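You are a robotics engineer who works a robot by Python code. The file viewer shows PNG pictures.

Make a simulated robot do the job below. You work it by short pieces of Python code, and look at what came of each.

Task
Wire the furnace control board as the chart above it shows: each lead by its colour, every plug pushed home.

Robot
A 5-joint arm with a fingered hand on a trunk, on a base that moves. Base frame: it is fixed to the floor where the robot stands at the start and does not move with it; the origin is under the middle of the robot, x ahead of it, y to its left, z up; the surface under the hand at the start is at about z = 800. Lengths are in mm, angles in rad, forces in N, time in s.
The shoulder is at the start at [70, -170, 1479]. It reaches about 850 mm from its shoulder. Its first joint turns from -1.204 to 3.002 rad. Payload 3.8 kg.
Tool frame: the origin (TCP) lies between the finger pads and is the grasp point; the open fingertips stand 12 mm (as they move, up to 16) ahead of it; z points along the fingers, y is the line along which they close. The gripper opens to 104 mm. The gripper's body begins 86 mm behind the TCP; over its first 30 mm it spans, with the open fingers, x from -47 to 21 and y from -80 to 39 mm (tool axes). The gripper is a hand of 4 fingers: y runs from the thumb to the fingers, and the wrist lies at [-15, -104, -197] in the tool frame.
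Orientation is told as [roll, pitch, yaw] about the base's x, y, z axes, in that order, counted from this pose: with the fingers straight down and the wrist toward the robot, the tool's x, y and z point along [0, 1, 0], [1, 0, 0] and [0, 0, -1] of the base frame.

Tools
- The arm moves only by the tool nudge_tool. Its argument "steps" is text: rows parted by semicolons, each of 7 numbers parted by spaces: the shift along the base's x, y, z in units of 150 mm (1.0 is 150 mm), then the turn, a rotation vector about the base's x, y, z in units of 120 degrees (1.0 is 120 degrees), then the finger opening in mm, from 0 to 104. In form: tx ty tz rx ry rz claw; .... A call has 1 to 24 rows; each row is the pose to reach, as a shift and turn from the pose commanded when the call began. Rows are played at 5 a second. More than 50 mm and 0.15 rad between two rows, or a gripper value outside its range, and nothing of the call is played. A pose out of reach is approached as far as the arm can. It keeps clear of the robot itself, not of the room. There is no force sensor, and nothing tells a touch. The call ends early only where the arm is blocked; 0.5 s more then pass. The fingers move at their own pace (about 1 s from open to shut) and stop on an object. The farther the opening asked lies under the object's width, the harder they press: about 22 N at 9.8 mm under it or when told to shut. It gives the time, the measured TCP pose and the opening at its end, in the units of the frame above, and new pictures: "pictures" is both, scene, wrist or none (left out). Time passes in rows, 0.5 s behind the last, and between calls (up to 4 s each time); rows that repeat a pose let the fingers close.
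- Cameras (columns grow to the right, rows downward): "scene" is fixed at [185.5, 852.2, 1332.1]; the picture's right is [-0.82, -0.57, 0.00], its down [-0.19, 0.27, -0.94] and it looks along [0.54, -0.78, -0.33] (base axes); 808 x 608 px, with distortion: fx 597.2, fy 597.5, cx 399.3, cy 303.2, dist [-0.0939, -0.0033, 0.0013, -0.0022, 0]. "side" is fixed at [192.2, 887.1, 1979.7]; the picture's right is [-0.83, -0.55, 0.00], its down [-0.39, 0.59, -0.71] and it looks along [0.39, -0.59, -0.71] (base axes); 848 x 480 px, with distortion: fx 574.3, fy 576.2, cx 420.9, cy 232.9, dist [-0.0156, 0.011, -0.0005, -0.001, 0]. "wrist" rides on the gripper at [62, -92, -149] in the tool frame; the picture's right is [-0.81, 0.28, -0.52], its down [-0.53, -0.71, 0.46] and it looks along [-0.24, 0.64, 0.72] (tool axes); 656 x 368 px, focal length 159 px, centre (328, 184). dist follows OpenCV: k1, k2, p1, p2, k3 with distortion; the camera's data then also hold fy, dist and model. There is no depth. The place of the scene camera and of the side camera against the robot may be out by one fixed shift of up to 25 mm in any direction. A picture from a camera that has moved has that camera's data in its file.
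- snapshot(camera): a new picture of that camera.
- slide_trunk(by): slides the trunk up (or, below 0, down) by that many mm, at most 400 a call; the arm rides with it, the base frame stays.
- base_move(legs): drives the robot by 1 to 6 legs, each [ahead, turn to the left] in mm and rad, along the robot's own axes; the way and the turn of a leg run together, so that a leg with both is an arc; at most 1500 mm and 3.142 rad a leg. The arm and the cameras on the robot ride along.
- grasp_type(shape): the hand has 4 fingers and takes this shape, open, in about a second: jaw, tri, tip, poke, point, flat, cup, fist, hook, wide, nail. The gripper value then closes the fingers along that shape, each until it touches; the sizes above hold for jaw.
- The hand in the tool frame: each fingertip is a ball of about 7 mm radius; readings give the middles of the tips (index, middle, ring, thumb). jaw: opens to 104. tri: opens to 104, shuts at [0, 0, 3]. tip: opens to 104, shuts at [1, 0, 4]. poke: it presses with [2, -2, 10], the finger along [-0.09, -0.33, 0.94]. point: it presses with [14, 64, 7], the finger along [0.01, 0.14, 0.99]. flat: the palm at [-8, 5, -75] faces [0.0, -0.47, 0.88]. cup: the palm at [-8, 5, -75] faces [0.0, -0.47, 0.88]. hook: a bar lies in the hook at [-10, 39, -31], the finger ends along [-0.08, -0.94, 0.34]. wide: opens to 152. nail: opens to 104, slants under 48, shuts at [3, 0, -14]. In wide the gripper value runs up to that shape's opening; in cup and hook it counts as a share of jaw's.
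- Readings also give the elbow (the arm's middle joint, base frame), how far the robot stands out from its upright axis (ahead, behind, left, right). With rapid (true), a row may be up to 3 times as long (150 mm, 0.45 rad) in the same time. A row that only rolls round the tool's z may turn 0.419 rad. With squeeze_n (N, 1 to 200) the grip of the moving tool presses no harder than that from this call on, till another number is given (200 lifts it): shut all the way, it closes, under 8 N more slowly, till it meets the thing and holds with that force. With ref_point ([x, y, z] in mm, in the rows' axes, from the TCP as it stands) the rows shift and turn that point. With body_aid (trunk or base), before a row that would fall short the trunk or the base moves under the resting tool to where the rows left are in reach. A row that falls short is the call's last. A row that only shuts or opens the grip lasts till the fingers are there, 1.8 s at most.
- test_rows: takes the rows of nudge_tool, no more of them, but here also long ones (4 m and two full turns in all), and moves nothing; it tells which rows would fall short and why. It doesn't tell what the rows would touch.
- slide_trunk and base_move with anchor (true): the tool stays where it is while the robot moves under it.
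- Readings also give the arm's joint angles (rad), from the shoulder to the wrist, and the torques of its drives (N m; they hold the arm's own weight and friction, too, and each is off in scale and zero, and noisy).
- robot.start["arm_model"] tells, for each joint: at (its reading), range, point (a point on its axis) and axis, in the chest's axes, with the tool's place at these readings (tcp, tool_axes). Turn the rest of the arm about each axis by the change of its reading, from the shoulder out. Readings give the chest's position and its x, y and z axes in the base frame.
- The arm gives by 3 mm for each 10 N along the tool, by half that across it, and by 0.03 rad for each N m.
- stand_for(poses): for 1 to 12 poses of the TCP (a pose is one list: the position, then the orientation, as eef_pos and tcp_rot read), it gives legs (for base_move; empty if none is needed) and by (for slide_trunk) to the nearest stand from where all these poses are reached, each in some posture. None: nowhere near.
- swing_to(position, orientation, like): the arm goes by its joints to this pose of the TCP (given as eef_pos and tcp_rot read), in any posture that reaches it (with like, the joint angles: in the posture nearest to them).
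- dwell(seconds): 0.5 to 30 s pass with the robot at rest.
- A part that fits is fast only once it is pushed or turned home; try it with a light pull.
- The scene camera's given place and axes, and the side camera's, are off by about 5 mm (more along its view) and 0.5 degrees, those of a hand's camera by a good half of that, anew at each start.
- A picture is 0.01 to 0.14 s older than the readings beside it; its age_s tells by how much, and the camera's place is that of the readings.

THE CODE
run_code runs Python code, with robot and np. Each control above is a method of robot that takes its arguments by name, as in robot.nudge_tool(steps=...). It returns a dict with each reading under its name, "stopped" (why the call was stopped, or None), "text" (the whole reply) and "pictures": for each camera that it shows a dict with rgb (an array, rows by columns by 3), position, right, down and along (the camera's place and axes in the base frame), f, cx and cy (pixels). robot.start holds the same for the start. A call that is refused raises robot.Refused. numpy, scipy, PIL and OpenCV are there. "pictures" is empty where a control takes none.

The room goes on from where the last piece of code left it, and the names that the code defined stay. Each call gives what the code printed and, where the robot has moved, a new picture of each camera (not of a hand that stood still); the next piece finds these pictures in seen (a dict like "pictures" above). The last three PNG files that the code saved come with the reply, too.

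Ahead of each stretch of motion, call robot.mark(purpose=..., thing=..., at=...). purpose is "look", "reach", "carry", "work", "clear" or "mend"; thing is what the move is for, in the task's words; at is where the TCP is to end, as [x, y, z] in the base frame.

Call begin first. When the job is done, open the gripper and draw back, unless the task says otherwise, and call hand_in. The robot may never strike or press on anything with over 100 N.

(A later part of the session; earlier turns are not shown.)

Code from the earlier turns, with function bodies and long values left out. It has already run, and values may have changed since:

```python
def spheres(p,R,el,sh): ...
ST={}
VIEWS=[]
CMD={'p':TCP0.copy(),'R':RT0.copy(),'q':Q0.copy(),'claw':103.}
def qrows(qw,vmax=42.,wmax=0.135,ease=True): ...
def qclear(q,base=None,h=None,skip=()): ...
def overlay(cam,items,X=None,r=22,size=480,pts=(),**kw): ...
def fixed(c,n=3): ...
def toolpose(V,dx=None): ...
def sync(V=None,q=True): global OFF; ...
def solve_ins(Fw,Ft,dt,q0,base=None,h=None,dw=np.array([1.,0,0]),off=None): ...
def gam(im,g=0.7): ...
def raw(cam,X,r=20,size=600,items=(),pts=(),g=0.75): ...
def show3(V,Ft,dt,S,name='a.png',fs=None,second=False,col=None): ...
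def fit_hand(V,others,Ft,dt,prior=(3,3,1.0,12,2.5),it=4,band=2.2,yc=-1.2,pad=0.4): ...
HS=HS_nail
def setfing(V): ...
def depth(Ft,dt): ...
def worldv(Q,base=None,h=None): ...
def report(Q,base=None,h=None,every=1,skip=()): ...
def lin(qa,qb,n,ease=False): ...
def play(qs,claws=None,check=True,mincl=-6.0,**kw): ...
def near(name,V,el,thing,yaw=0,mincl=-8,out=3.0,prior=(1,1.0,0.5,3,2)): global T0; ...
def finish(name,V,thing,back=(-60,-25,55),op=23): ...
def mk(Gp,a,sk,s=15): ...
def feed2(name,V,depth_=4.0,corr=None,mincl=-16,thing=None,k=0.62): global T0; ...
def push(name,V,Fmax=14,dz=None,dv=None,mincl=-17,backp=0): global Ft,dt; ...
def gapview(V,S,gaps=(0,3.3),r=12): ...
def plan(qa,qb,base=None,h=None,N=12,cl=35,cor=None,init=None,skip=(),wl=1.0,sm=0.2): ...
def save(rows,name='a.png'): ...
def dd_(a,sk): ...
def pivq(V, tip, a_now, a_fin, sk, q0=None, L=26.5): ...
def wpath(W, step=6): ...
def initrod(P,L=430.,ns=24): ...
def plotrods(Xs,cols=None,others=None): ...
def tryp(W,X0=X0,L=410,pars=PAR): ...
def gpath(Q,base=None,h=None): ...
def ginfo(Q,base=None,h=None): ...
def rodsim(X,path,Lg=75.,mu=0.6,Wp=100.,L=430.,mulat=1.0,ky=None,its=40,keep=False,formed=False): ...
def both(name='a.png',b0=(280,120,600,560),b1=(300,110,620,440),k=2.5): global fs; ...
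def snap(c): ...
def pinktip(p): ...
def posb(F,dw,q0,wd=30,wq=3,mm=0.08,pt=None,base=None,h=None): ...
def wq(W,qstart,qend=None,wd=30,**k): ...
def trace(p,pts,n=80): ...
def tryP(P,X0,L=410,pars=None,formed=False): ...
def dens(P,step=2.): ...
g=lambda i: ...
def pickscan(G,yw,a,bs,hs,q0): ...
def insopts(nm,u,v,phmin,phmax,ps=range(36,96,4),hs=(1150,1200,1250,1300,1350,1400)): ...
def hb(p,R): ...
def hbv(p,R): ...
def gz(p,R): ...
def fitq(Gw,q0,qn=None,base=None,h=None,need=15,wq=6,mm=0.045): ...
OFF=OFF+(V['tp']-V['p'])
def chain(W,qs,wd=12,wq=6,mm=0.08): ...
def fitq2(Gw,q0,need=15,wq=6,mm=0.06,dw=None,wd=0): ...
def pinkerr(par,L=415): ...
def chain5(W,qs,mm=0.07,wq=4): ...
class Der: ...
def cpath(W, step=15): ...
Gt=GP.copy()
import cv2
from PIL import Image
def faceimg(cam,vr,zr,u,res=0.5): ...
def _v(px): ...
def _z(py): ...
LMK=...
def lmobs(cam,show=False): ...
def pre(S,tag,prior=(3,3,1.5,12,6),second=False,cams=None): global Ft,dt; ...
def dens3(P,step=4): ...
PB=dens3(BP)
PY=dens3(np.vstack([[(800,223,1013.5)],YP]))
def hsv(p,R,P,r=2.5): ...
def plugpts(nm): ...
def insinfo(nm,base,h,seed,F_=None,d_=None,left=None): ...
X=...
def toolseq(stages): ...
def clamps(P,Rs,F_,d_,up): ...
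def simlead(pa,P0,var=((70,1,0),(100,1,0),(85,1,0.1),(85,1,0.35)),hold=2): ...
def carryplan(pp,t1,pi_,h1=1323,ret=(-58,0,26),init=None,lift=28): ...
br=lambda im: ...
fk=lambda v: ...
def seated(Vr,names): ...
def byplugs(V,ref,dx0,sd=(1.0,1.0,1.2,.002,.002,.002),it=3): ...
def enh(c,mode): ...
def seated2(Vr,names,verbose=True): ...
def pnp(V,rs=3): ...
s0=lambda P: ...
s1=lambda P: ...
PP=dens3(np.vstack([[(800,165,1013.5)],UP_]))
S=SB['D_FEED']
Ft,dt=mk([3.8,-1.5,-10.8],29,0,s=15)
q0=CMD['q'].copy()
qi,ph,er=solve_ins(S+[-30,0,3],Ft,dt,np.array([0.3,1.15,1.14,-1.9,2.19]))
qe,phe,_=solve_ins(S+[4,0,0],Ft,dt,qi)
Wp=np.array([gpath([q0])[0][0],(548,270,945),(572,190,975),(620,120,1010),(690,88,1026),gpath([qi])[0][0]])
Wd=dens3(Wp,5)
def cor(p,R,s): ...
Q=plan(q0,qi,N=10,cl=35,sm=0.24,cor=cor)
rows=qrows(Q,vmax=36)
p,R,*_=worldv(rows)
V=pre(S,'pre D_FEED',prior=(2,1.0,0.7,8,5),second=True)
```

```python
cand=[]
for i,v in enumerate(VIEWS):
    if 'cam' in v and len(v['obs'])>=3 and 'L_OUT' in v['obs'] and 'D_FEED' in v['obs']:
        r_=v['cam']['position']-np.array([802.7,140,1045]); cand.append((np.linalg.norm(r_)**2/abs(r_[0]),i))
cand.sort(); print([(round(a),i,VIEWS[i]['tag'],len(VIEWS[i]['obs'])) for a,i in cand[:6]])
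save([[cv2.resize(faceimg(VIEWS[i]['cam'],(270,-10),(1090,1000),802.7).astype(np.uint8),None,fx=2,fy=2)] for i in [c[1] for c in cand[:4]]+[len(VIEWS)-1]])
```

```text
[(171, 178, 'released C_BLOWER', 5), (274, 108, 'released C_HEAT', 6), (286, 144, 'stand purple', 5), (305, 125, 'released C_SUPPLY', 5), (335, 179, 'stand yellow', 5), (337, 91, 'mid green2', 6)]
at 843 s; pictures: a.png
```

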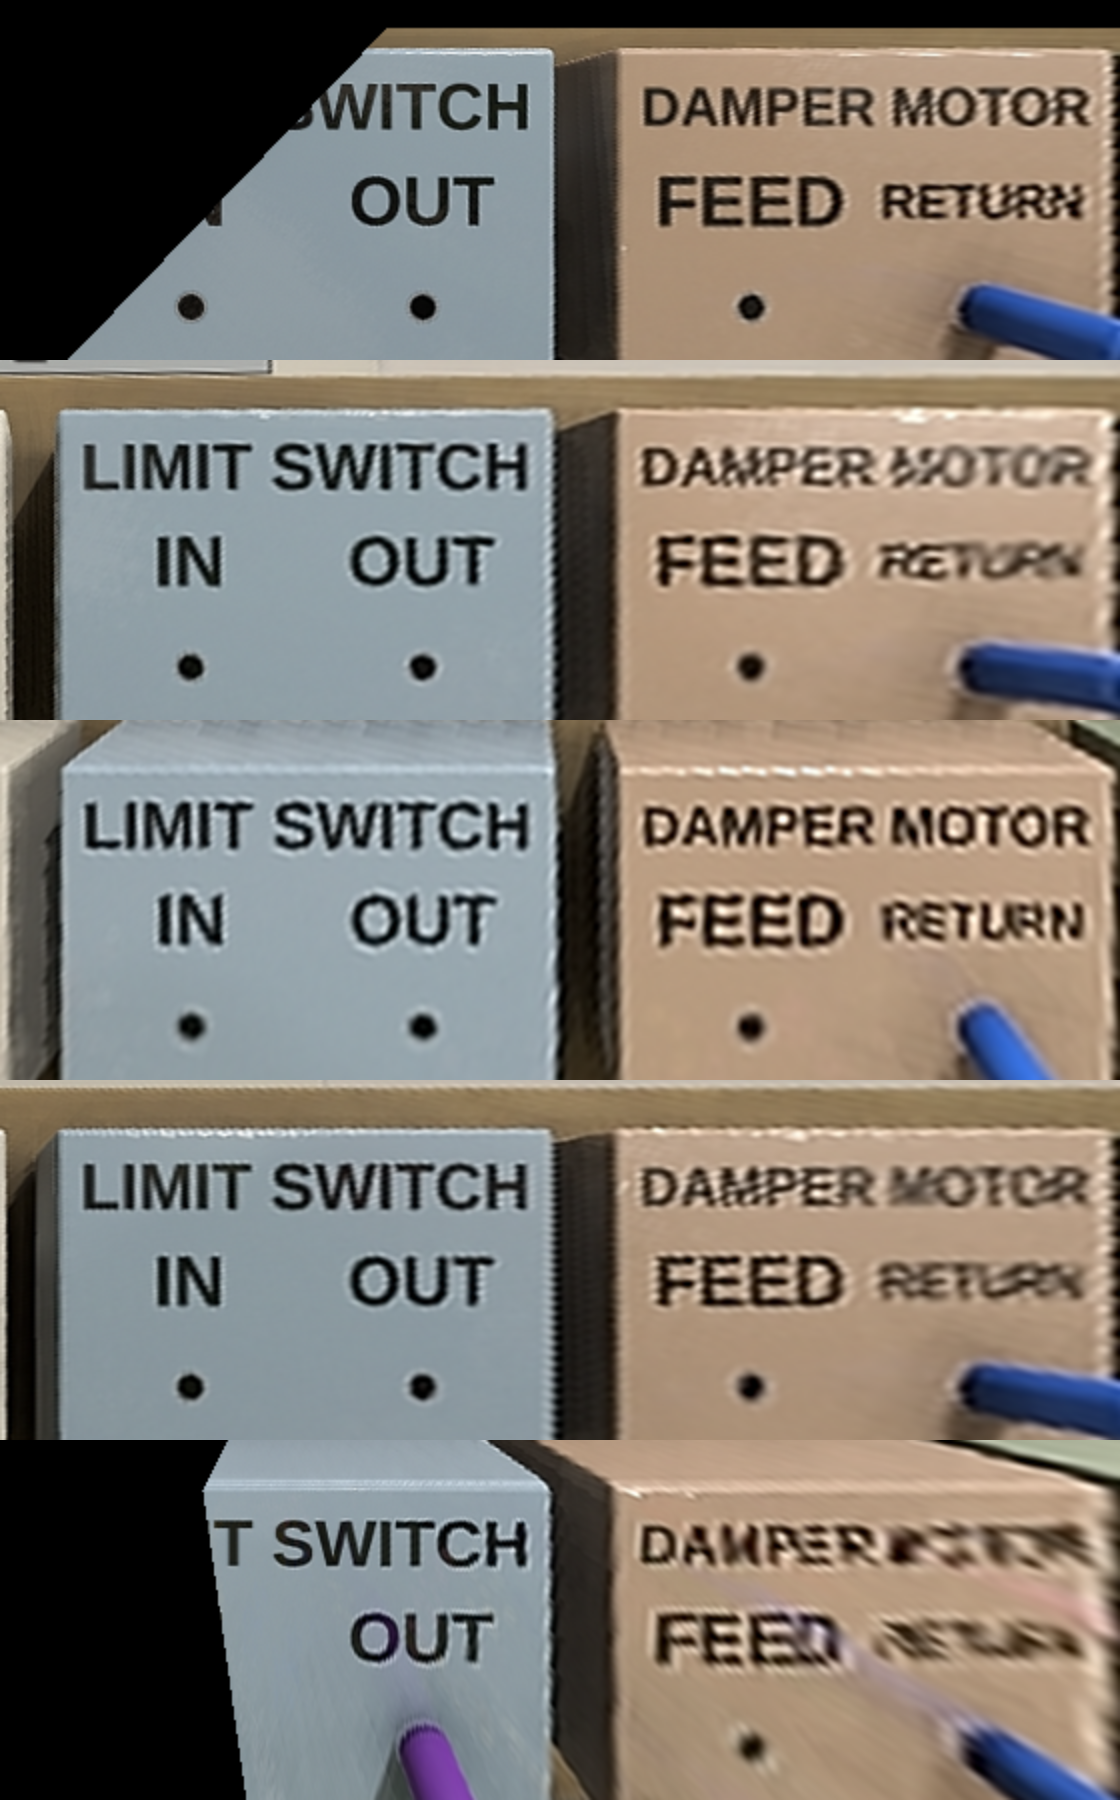

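```python
LMK_B=LMK; REFC=VIEWS[178]['cam']; UF=802.7
LMK=[(270-x/4,1090-y/4,hv,hz) for x,y,hv,hz in ((385,107,13,8),(480,107,14,8),(385,201,11,9),(462,201,11,9),(695,107,15,8),(702,201,13,9),(790,107,14,8))]
print('before',V['tp'].round(2)); V['cam']=pnp(V); V['tp'],V['tR']=toolpose(V); print('after',V['tp'].round(2),V['dx'].round(3))
fs=[fixed('scene',6),fixed('side')]
for a_,pr_,cams in ((29,(2,1.0,0.5,4,3),fs[:1]),(29,(2,0.4,0.5,0.5,4),[]),(26,(2,0.4,0.5,0.5,4),[]),(32,(2,0.4,0.5,0.5,4),[])):
    F_,d_=fit_hand(V,cams,*mk([3.8,-1.5,-9.8],a_,2),prior=pr_,yc=-1.6)
    e=V['tp']+V['tR']@(F_+10*d_)-S; print('   tip-hole',e.round(2),'dir',(V['tR']@d_).round(3),depth(F_,d_))
    if a_==29 and not cams: Ft,dt=F_,d_
show3(V,Ft,dt,S,fs=fs);
```

```text
before [ 759.83   77.61 1005.38]
landmarks 7 res [0.11 0.02 0.06 0.07 0.05 0.06 0.13 0.08]
after [ 759.82   77.41 1005.09] [-0.8    0.059 -0.735 -0.001 -0.002  0.002]
in hand: moved [0.2 1.3 0.4 2.5 1.5] sd [0.2 0.7 0.4 1.9 1.2] | s=-15 pt [ 3.3 -1.1 -8.5] tilt 31.5 skew 3.5
   tip-hole [-19.07  -3.3   -0.51] dir [ 0.997 -0.071 -0.021] pinch at s=-18.3, plug axis 4.6 mm beyond the tips
in hand: moved [0.  0.7 0.  0.2 0.3] sd [0.2 0.7 0.4 0.7 0.6] | s=-15 pt [ 3.5 -1.5 -9.1] tilt 29.2 skew 2.3
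   tip-hole [-19.21  -1.99   0.76] dir [ 0.999 -0.04   0.01 ] pinch at s=-17.8, plug axis 4.1 mm beyond the tips
in hand: moved [-0.1  0.7  0.   2.3 -0.3] sd [0.2 0.7 0.4 1.9 1.2] | s=-15 pt [ 3.4 -1.5 -9.2] tilt 28.3 skew 1.7
   tip-hole [-19.25  -1.6    1.12] dir [ 0.999 -0.025  0.023] pinch at s=-17.7, plug axis 4.1 mm beyond the tips
in hand: moved [0.2 0.9 0.1 0.  1.8] sd [0.2 0.7 0.4 0.5 0.5] | s=-15 pt [ 3.5 -1.4 -8.9] tilt 32.0 skew 3.8
   tip-hole [-19.13  -3.12  -0.32] dir [ 0.996 -0.079 -0.028] pinch at s=-18.2, plug axis 4.1 mm beyond the tips
pin tip - hole [-19.21  -1.99   0.76] dir [ 0.999 -0.04   0.01 ] tips [[3.6, 8.8, -13.3], [2.4, -12.9, -14.9]] torque [ 5.31 19.14  2.25 -0.05  0.11]
at 843 s; pictures: a.png
```

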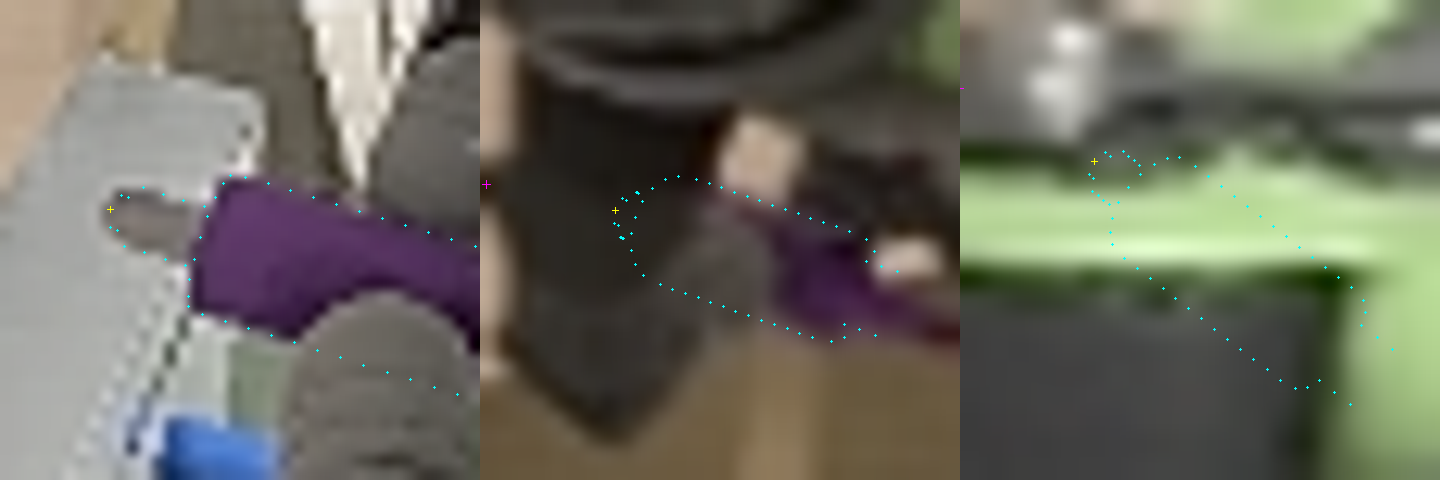

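```python
for tag in ('pink2 closed','purpleB closed','purpleA closed','purpleA lifted','pre D_FEED'):
    v=[x for x in VIEWS if x['tag']==tag][-1]; setfing(v)
    a0=np.degrees(np.arctan2(v['tR'][2,0],-v['tR'][2,2])) if 'closed' in tag else 29.3
    print(tag,'level tilt %.1f'%a0,end=' ')
    F_,d_=fit_hand(v,[],*mk([3.8,-1.5,-9.8],a0,2),prior=(3,0.5,0.5,0.05,10),yc=-1.5,band=2.6)
setfing(V)
ims=[]
for tag in ('purpleA closed','purpleA lifted','pre D_FEED'):
    v=[x for x in VIEWS if x['tag']==tag][-1]; im=gam(v['pic']['rgb'],0.6)[190:232,303:355]; im=cv2.resize(np.ascontiguousarray(im).astype(np.uint8),None,fx=10,fy=10,interpolation=cv2.INTER_CUBIC)
    for x in range(0,520,50): 
        for y in range(0,420,50): cv2.circle(im,(x,y),1,(255,255,0),-1)
    ims.append(im)
save([ims])
```

```text
pink2 closed level tilt 29.9 in hand: moved [ 0.3 -2.8 -0.5  0.   0.3] sd [0.2 0.9 0.6 0.1 0.4] | s=-15 pt [  5.5  -2.  -12.1] tilt 29.9 skew 2.3
purpleB closed level tilt 27.9 in hand: moved [-2.5 -1.5  0.1  0.  -4.8] sd [0.3 0.9 0.5 0.1 0.7] | s=-15 pt [  2.3  -1.5 -12.3] tilt 27.9 skew -2.8
purpleA closed level tilt 28.9 in hand: moved [-0.6 -1.7 -0.1  0.  -3.1] sd [0.2 0.7 0.4 0.1 0.6] | s=-15 pt [  4.1  -1.6 -11.6] tilt 28.9 skew -1.1
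purpleA lifted level tilt 29.3 in hand: moved [-0.3 -0.5 -0.2 -0.  -4.4] sd [0.2 0.8 0.4 0.1 0.5] | s=-15 pt [  3.8  -1.7 -10.4] tilt 29.3 skew -2.4
pre D_FEED level tilt 29.3 in hand: moved [0.  0.8 0.1 0.  0.2] sd [0.1 0.6 0.4 0.1 0.4] | s=-15 pt [ 3.4 -1.4 -9. ] tilt 29.3 skew 2.2
at 843 s; pictures: a.png
```

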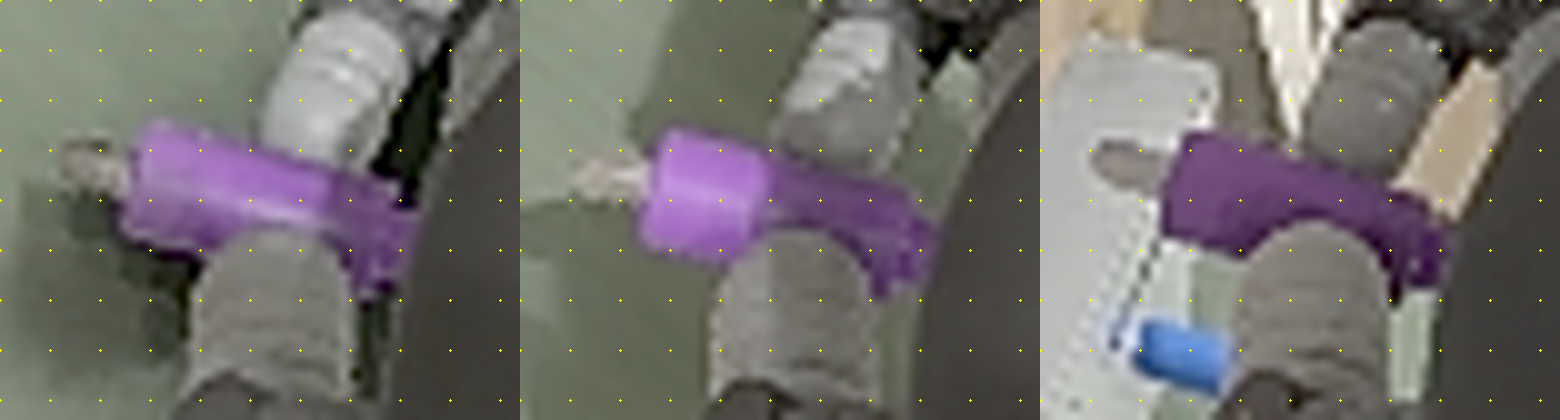

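```python
fs=[fixed('scene',10),fixed('side')]
rows_=[]
for a_ in (21,25,29.5):
    F_,d_=fit_hand(V,[],*mk([3.5,-1.5,-9.5],a_,0),prior=(2,0.25,0.5,0.05,10),yc=-1.6); Fw,dw=V['tp']+V['tR']@F_,V['tR']@d_
    print('   tip-hole',(Fw+10*dw-S).round(2),'dir',dw.round(3)); X=Fw-24*dw if not rows_ else X
    rows_.append([overlay(enh(fs[0],0),[(Fw,dw)],X=X,r=13,size=450),overlay(enh(fs[0],1),[(Fw,dw)],X=X,r=13,size=450),raw(V['cam'],X+[16,0,0],r=22,size=450,items=[(Fw,dw)])])
save(rows_)
```

```text
in hand: moved [ 0.3  0.2 -0.1  0.  -2.7] sd [0.1 0.5 0.3 0.1 0.4] | s=-15 pt [ 3.7 -1.6 -9.2] tilt 21.0 skew -2.7
   tip-hole [-19.28   1.26   3.75] dir [0.989 0.084 0.123]
in hand: moved [ 0.2  0.2 -0.   0.  -0.2] sd [0.1 0.4 0.3 0.1 0.4] | s=-15 pt [ 3.6 -1.5 -9.3] tilt 25.0 skew -0.2
   tip-hole [-19.22  -0.32   2.37] dir [0.997 0.022 0.069]
in hand: moved [ 0.1  0.2 -0.   0.   2.4] sd [0.1 0.4 0.3 0.1 0.4] | s=-15 pt [ 3.5 -1.5 -9.3] tilt 29.5 skew 2.4
   tip-hole [-19.23  -1.97   0.79] dir [ 0.999 -0.044  0.007]
at 843 s; pictures: a.png
```

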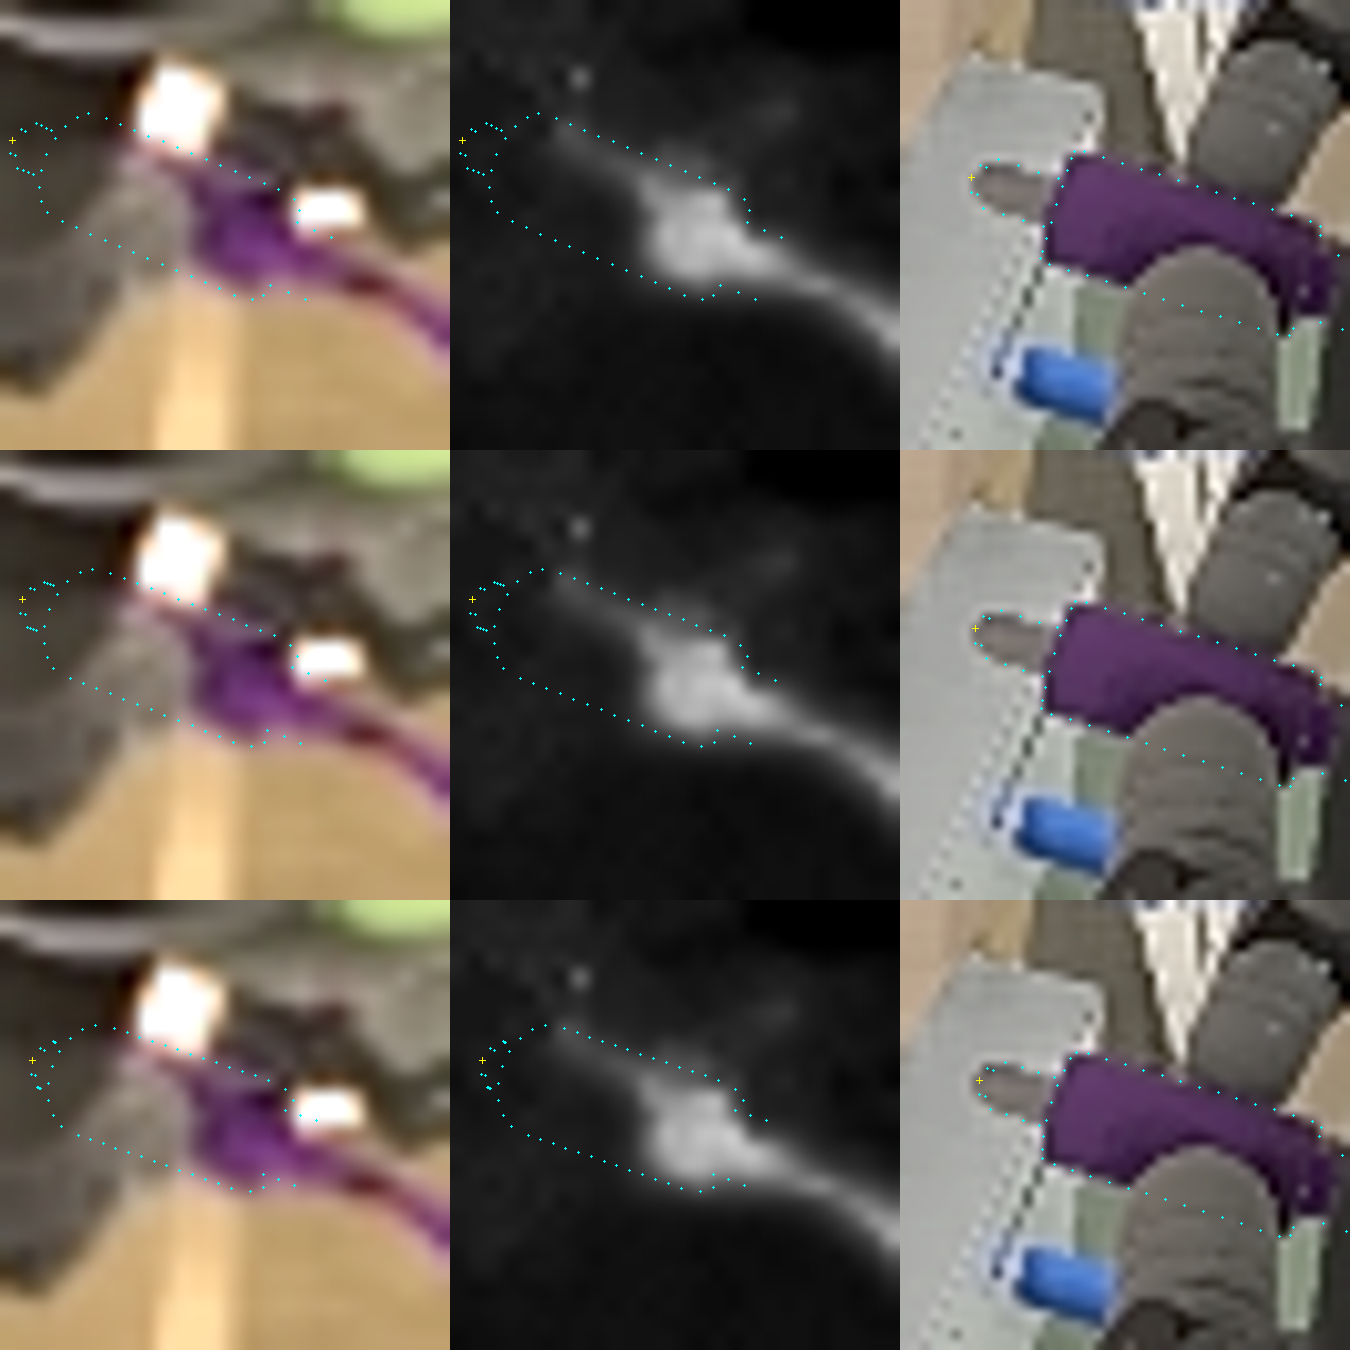

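```python
Ft,dt=fit_hand(V,[],*mk([3.5,-1.5,-9.5],24.5,0),prior=(2,0.25,0.5,0.05,10),yc=-1.6); sync(V,q=False)
REFP=seated2(V,['L_OUT','D_RETURN','B_COIL']); REFP_D=REFP; DX0=V['dx'].copy(); REFP=None
PRECAMS=()
V=near('D_FEED',V,1.5,'second purple plug into FEED',out=3.5,prior=(1,0.25,0.5,0.05,6))
```

```text
in hand: moved [ 0.2  0.2 -0.   0.  -0.5] sd [0.1 0.5 0.3 0.1 0.4] | s=-15 pt [ 3.6 -1.5 -9.2] tilt 24.5 skew -0.5
L_OUT gap 0.9 yaw -1.0
D_RETURN gap 0.4 yaw -4.8
B_COIL gap -0.2 yaw -0.5
[ 0.41  1.09  0.97 -1.83  2.2 ] ((14.7, 0, 'D_RETURN'), 274)
t 843.6 stop None | tcp [ 773.2   80.3 1002.1] meas-cmd [-1.5  0.5 -3. ] [-0.001  0.001 -0.   ] open 6.1 | base [-54.6  70.9  69.5] h 1275.1 | q [ 0.414  1.086  0.97  -1.833  2.204] dq [ 0.001 -0.002  0.001 -0.003  0.003]
landmarks 6 res [0.29 0.09 0.07 0.12 0.14 0.2  0.17]
view 1 holes rms 0.17 dx [ 0.107  0.289  0.114 -0.003 -0.002  0.003] tcp [ 773.5   80.4 1002.9] vs reading [0.3 0.  0.8]
in hand: moved [ 0.1  0.5  0.3  0.  -0.4] sd [0.1 0.6 0.4 0.1 0.4] | s=-15 pt [ 3.5 -1.3 -8.7] tilt 24.5 skew -0.9
pinch at s=-17.7, plug axis 4.7 mm beyond the tips
pin tip - hole [-4.73  1.15 -1.03] dir [1.    0.007 0.023] tips [[3.6, 8.8, -13.3], [2.4, -12.9, -14.9]] torque [ 5.9  18.79  2.28  0.09  0.1 ]
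holes ['D_FEED']
at 844 s; pictures: scene, wrist, side, a.png
```

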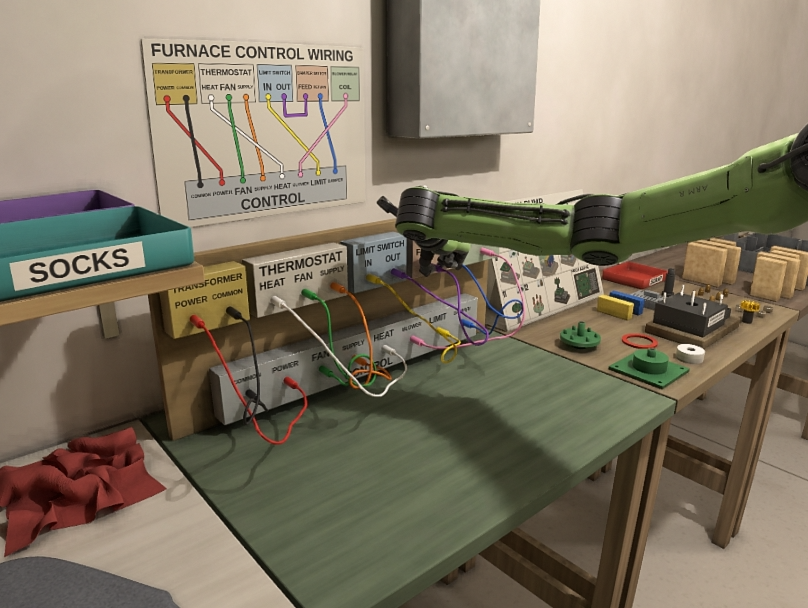

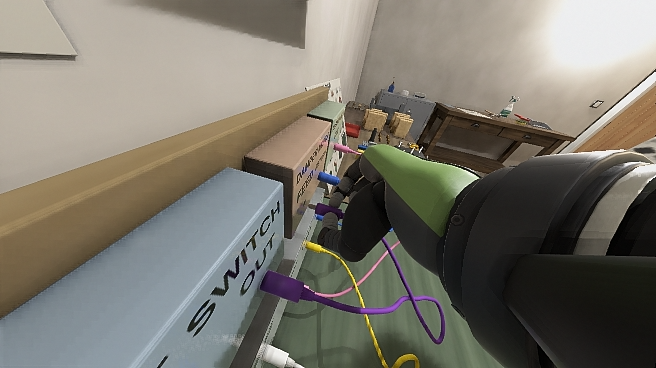

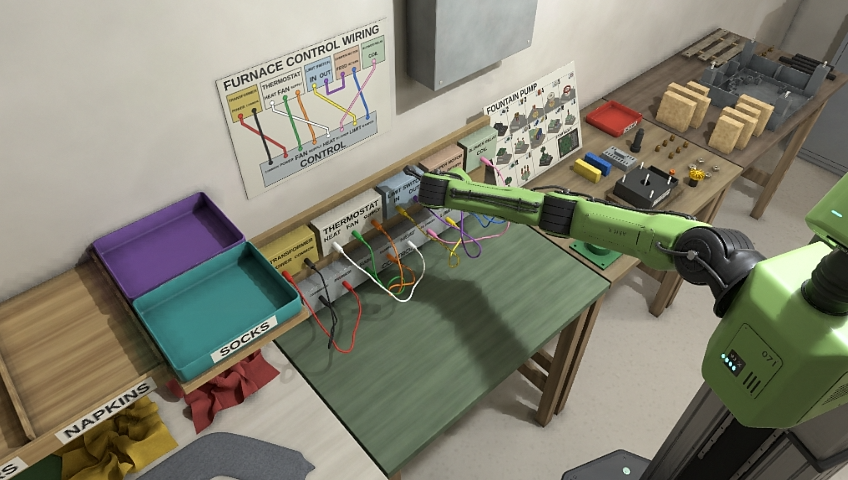

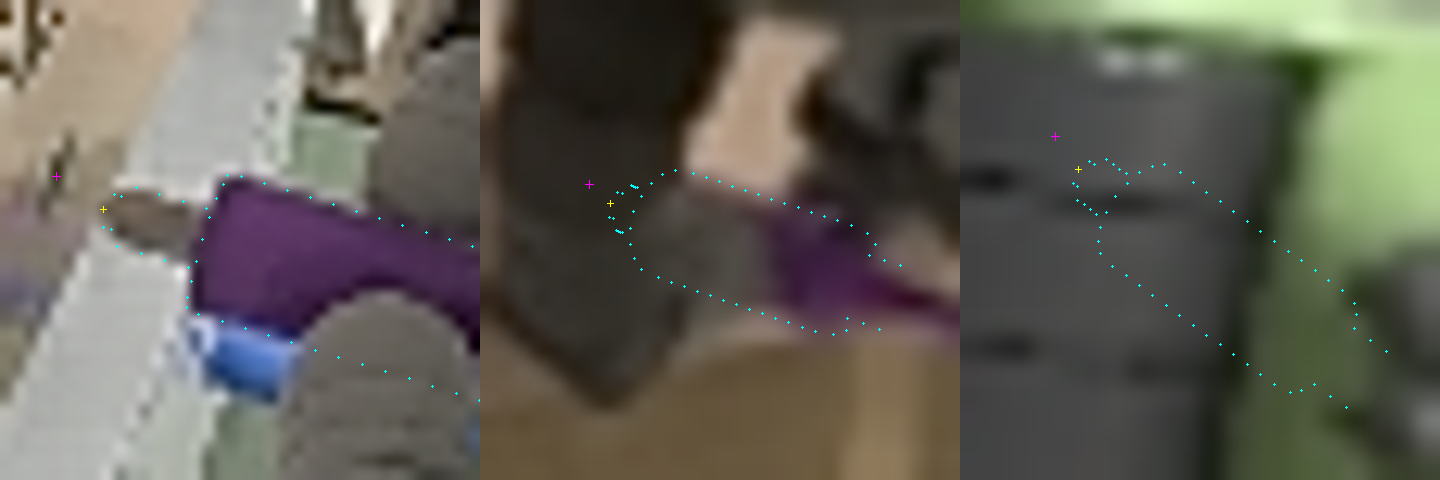

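```python
REFP=seated2(V,['L_OUT','D_RETURN','B_COIL']); DX0=V['dx'].copy()
V=feed2('D_FEED',V,corr=(4.7,-0.9,1.25))
```

```text
L_OUT gap 0.7 yaw 0.3
D_RETURN gap 0.5 yaw -3.5
B_COIL gap 0.3 yaw 1.6
t 845.1 stop None | tcp [ 783.1   79.1 1005.3] meas-cmd [-0.6 -0.7 -1.7] [ 0.     0.001 -0.004] open 5.7 | base [-55.9  71.3  69.5] h 1274.2 | q [ 0.464  1.089  0.909 -1.785  2.185] dq [ 0.    -0.001 -0.001 -0.002  0.002]
landmarks 3 res [0.01 0.04 0.02]
dx [-0.317 -0.525 -0.884 -0.003 -0.001  0.001] sd [0.26 0.13 0.36] tcp [ 782.77   79.59 1005.79]
view 0 holes rms 0.03 dx [-0.317 -0.525 -0.884 -0.003 -0.001  0.001] tcp [ 782.8   79.6 1005.8] vs reading [-0.4  0.5  0.5]
gap 6.9 yaw 0.3 pitch -3.3 [ 0.1 -0. ] sd [0.2 1.1 1.1]
camera to face 26 in tool [ 2.1 -1.4 -9.2] [ 0.87 -0.03  0.49]
force [3.6 0.6 0.9] [[2.8, 9.6, -12.5], [1.6, -12.9, -15.2]]
at 845 s; pictures: scene, wrist, side, a.png
```

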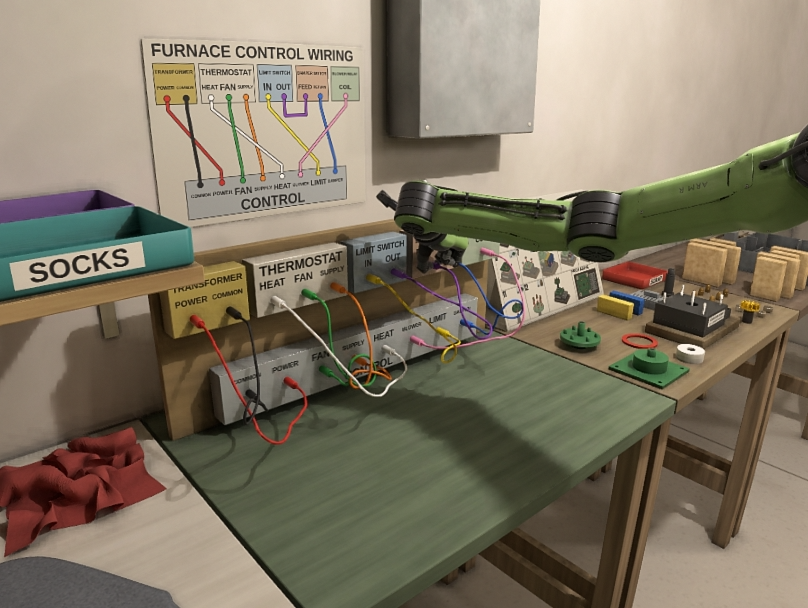

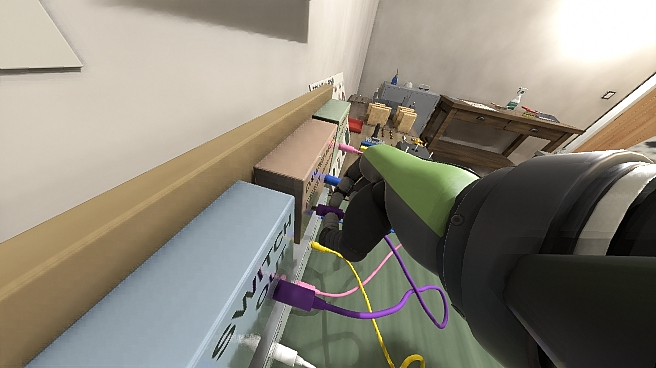

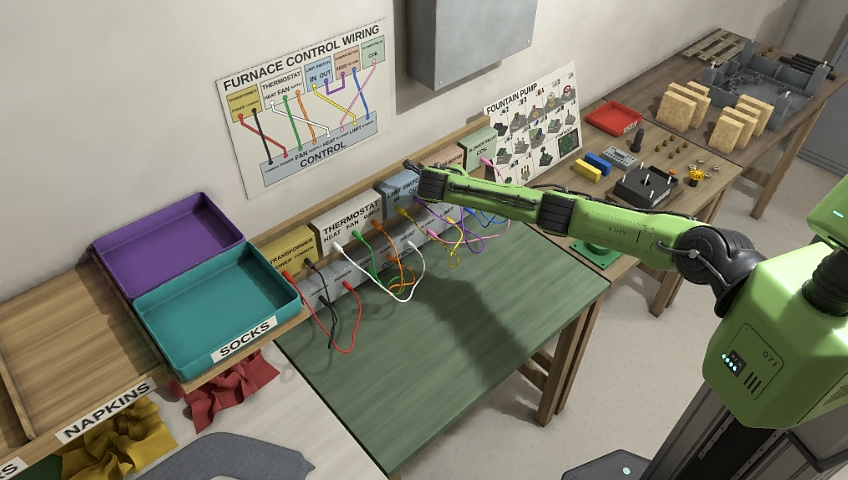

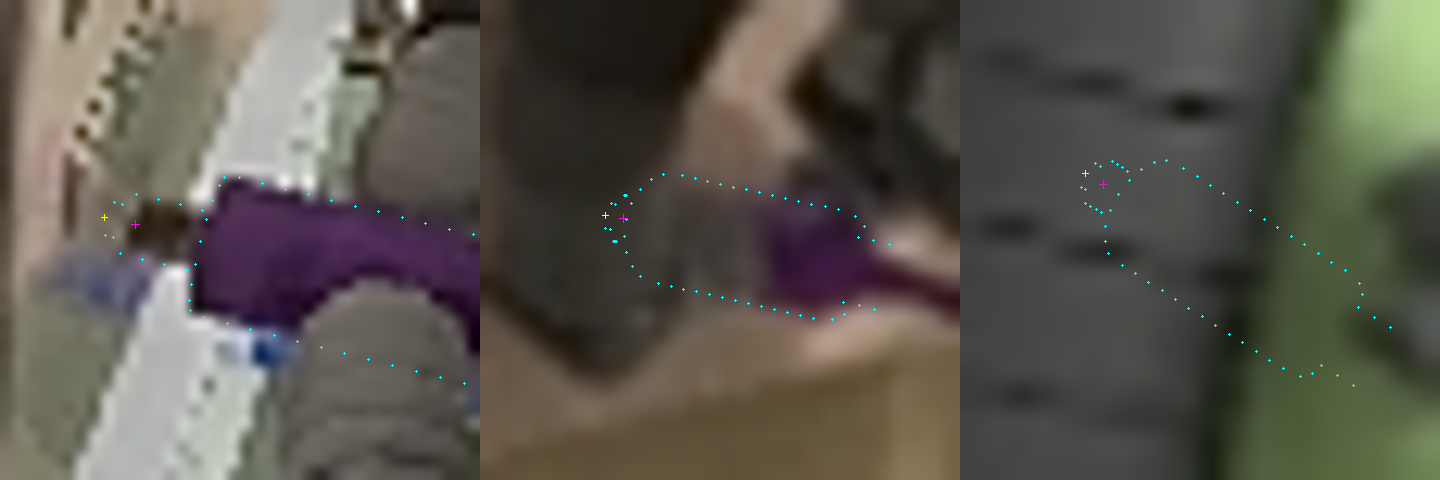

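```python
V=push('D_FEED',V,Fmax=14.5,dz=-1.7,dv=0.4)
im=np.array(Image.open('a.png'))[...,:3]; save([[im[:,:960],gapview(V,S)]])
```

```text
push [12.9  0.4 -1.7]
t 846.3 stop None | tcp [ 793.1   79.9 1005.4] meas-cmd [-3.  -1.7 -0.4] [-0.003  0.004 -0.01 ] open 4.9 | base [-56.9  72.1  69.5] h 1273.5 | q [ 0.538  1.082  0.822 -1.723  2.175] dq [-0.004 -0.004  0.007 -0.014  0.01 ]
landmarks 2 res [0.03 0.04]
dx [-0.668 -0.655 -2.1   -0.009 -0.     0.002] sd [0.34 0.19 0.48] tcp [ 791.63   80.24 1003.55]
view 0 holes rms 0.04 dx [-0.668 -0.655 -2.1   -0.009 -0.     0.002] tcp [ 791.6   80.2 1003.6] vs reading [-1.5  0.3 -1.8]
gap 0.9 yaw -2.3 pitch -1.9 [ 0.3 -0.2] sd [0.2 1.5 1.5]
camera to face 16 in tool [  0.1  -1.9 -11.7] [0.88 0.01 0.47]
force [12.4  2.1  0.3] [[4.4, 8.8, -13.0], [-0.2, -11.7, -15.8]]
at 846 s; pictures: scene, wrist, side, a.png
```

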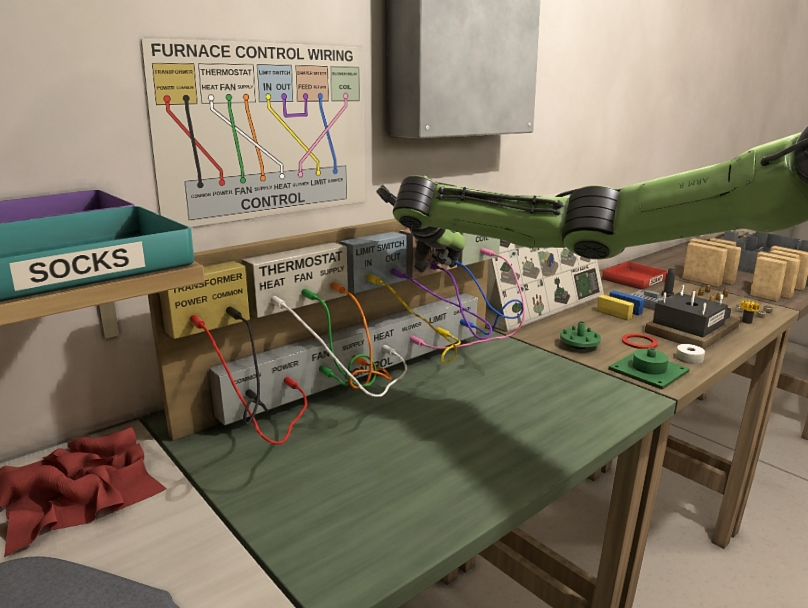

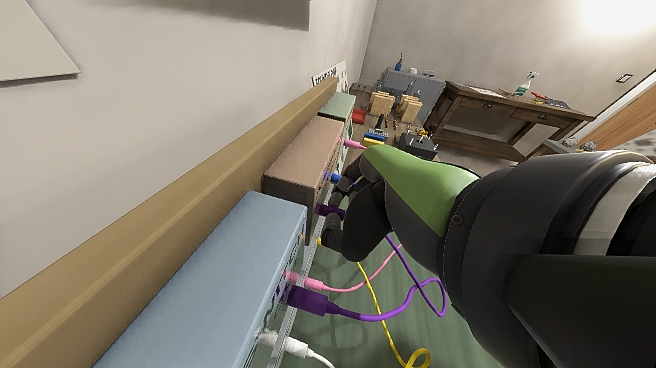

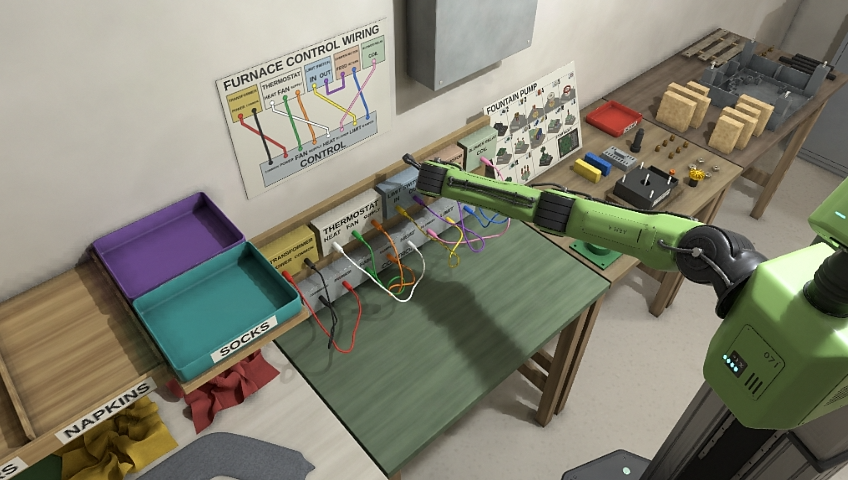

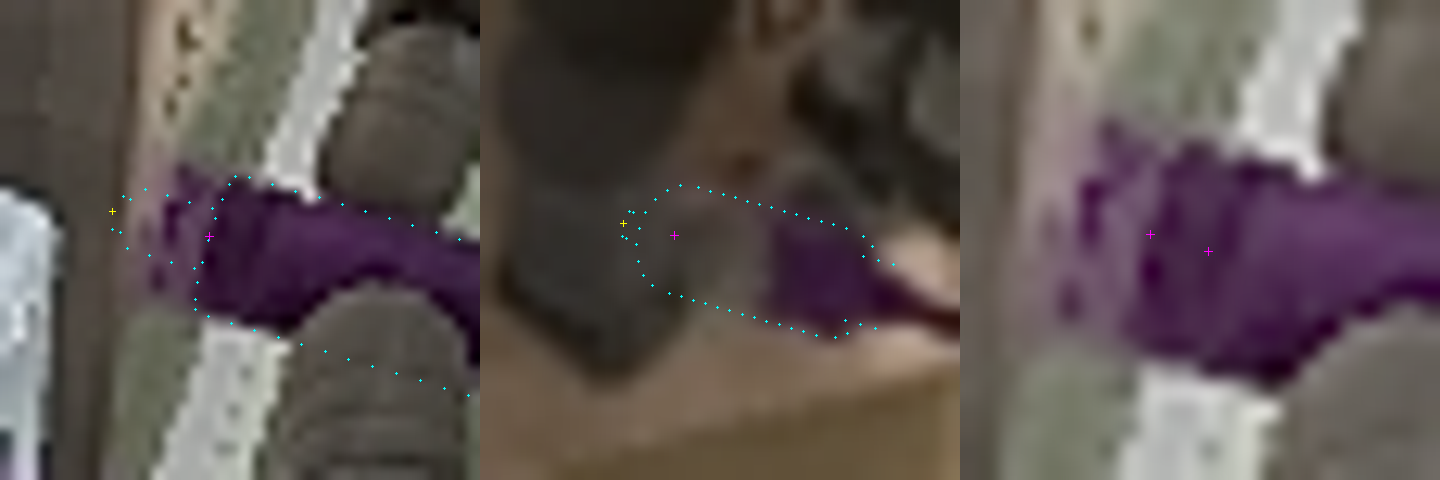

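```python
Vg=V
V=finish('D_FEED',V,'second purple plug',back=(-65,0,62))
```

```text
t 847.5 stop None | tcp [ 789.    80.5 1003.4] meas-cmd [-0.7  0.9  0.2] [ 0.002 -0.002  0.001] open 5.5 | base [-54.2  71.2  69.5] h 1275.0 | q [ 0.49   1.086  0.874 -1.756  2.182] dq [ 0.002  0.001  0.002 -0.004  0.   ]
dx [ 1.247  1.11  -1.454 -0.005 -0.001  0.004] sd [0.27 0.13 0.37] tcp [ 788.63   80.13 1002.95]
view 0 holes rms 0.00 dx [ 1.247  1.11  -1.454 -0.005 -0.001  0.004] tcp [ 788.6   80.1 1002.9] vs reading [-0.4 -0.3 -0.5]
gap 0.5 yaw -3.4 pitch 1.3 [-0.  -0.4] sd [0.2 1.4 1.5]
pull force [-4.   1.2 -0.1]
t 851.7 stop None | tcp [ 730.6   68.9 1079.9] meas-cmd [-0.7  0.  -0.8] [ 0.002 -0.003  0.004] open 22.7 | base [-54.2  71.   69.5] h 1275.0 | q [-0.583  1.543  1.639 -1.888  1.641] dq [-0.002  0.002  0.005 -0.002  0.004]
landmarks 7 res [0.04 0.02 0.03 0.12 0.06 0.05 0.07]
dx [ 1.16   2.723  1.133  0.001  0.016 -0.005] sd [0.94 0.37 0.86] tcp [ 730.8    70.48 1078.87]
view 0 holes rms 0.06 dx [ 1.16   2.723  1.133  0.001  0.016 -0.005] tcp [ 730.8   70.5 1078.9] vs reading [ 0.2  1.6 -1. ]
gap 0.7 yaw -2.2 pitch 2.1 [0.2 0.2] sd [0.5 1.1 0.5]
camera to face 180 in tool [ 70.3 -12.2  50.5] [0.48 0.68 0.55]
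at 852 s; pictures: scene, wrist, side, a.png
```

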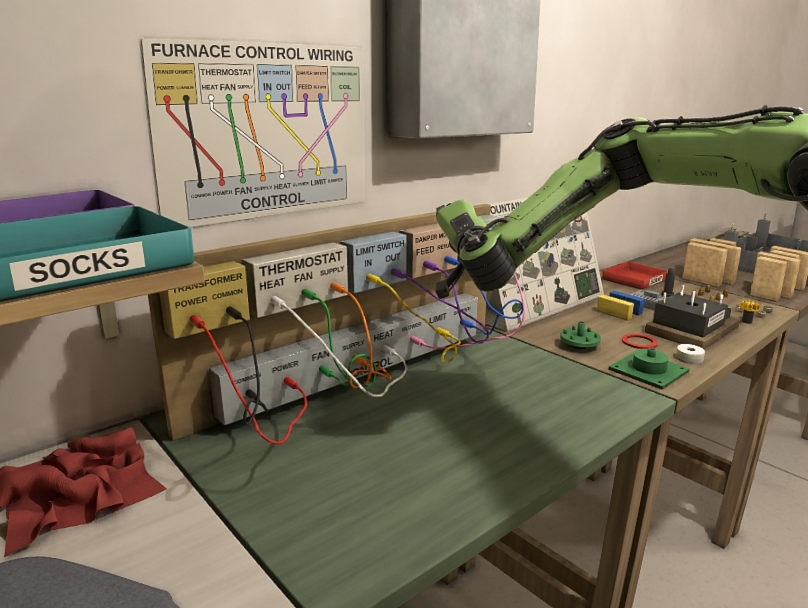

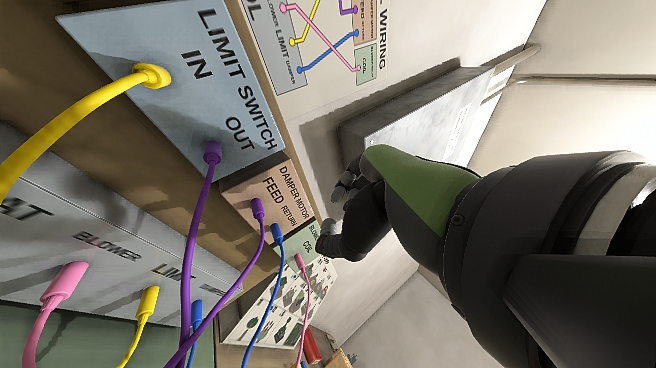

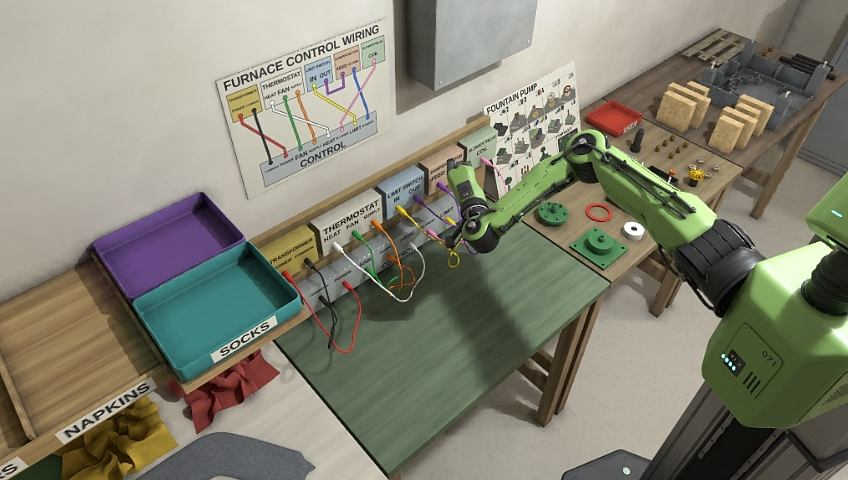

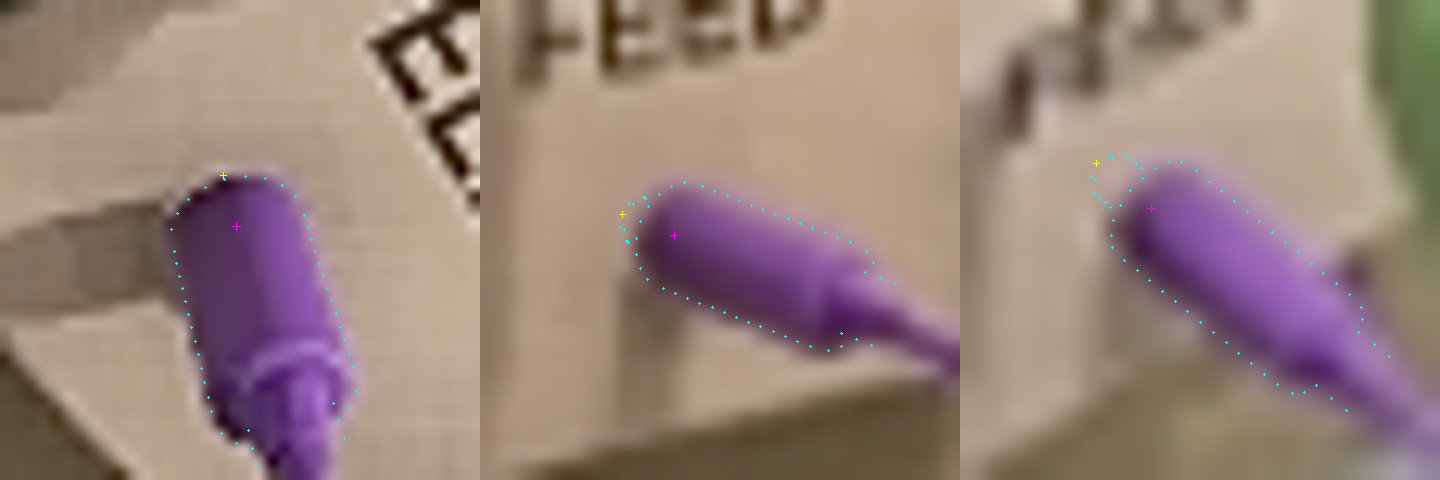

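```python
REFP=None
qn=CMD['q'].copy(); print(qclear(qn), 'camera',V['cam']['position'].round())
p,R,el,sh,_=worldv(qn[None]); c_,rad=spheres(p+OFF,R,el+OFF,sh)
for i in range(len(HS)-6,len(rad)): print(i,c_[0,i].round(),rad[i],'yellow %.0f'%(np.linalg.norm(PY-c_[0,i],axis=1).min()-rad[i]-2))
q3=np.array([0.4,1.1,1.05,-1.9,2.2]); Qx=np.array(lin(q3,qn,10)); p,R,*_=worldv(Qx); print('path yellow',hsv(p+OFF,R,PY)[0].round())
both(b0=(340,180,560,400),b1=(370,130,540,300),k=4)
```

```text
((59.0, 0, 'upper'), 312) camera [ 622.  218. 1044.]
26 [ 657.  153. 1103.] 16.0 yellow 127
27 [ 619.  148. 1102.] 37.0 yellow 130
28 [ 592.  166. 1098.] 36.0 yellow 139
29 [ 547.  196. 1092.] 50.0 yellow 146
30 [ 612.  226. 1039.] 23.0 yellow 98
31 [ 626.  195. 1063.] 12.0 yellow 112
32 [ 533.  163. 1116.] 42.0 yellow 180
33 [ 519.  132. 1138.] 45.333333333333336 yellow 205
34 [ 506.  101. 1160.] 48.666666666666664 yellow 232
35 [ 493.   70. 1182.] 52.0 yellow 262
36 [ 480.   39. 1205.] 55.333333333333336 yellow 293
37 [ 467.    8. 1227.] 58.66666666666667 yellow 325
38 [ 454.  -23. 1249.] 62.0 yellow 359
39 [ 389.   -3. 1254.] 62.0 yellow 389
40 [ 324.   17. 1259.] 62.0 yellow 427
41 [ 259.   37. 1265.] 62.0 yellow 470
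42 [ 194.   57. 1270.] 62.0 yellow 519
path yellow [101. 109. 113. 107. 101.  95.  90.  88.  91.  97.]
at 852 s; pictures: a.png
```

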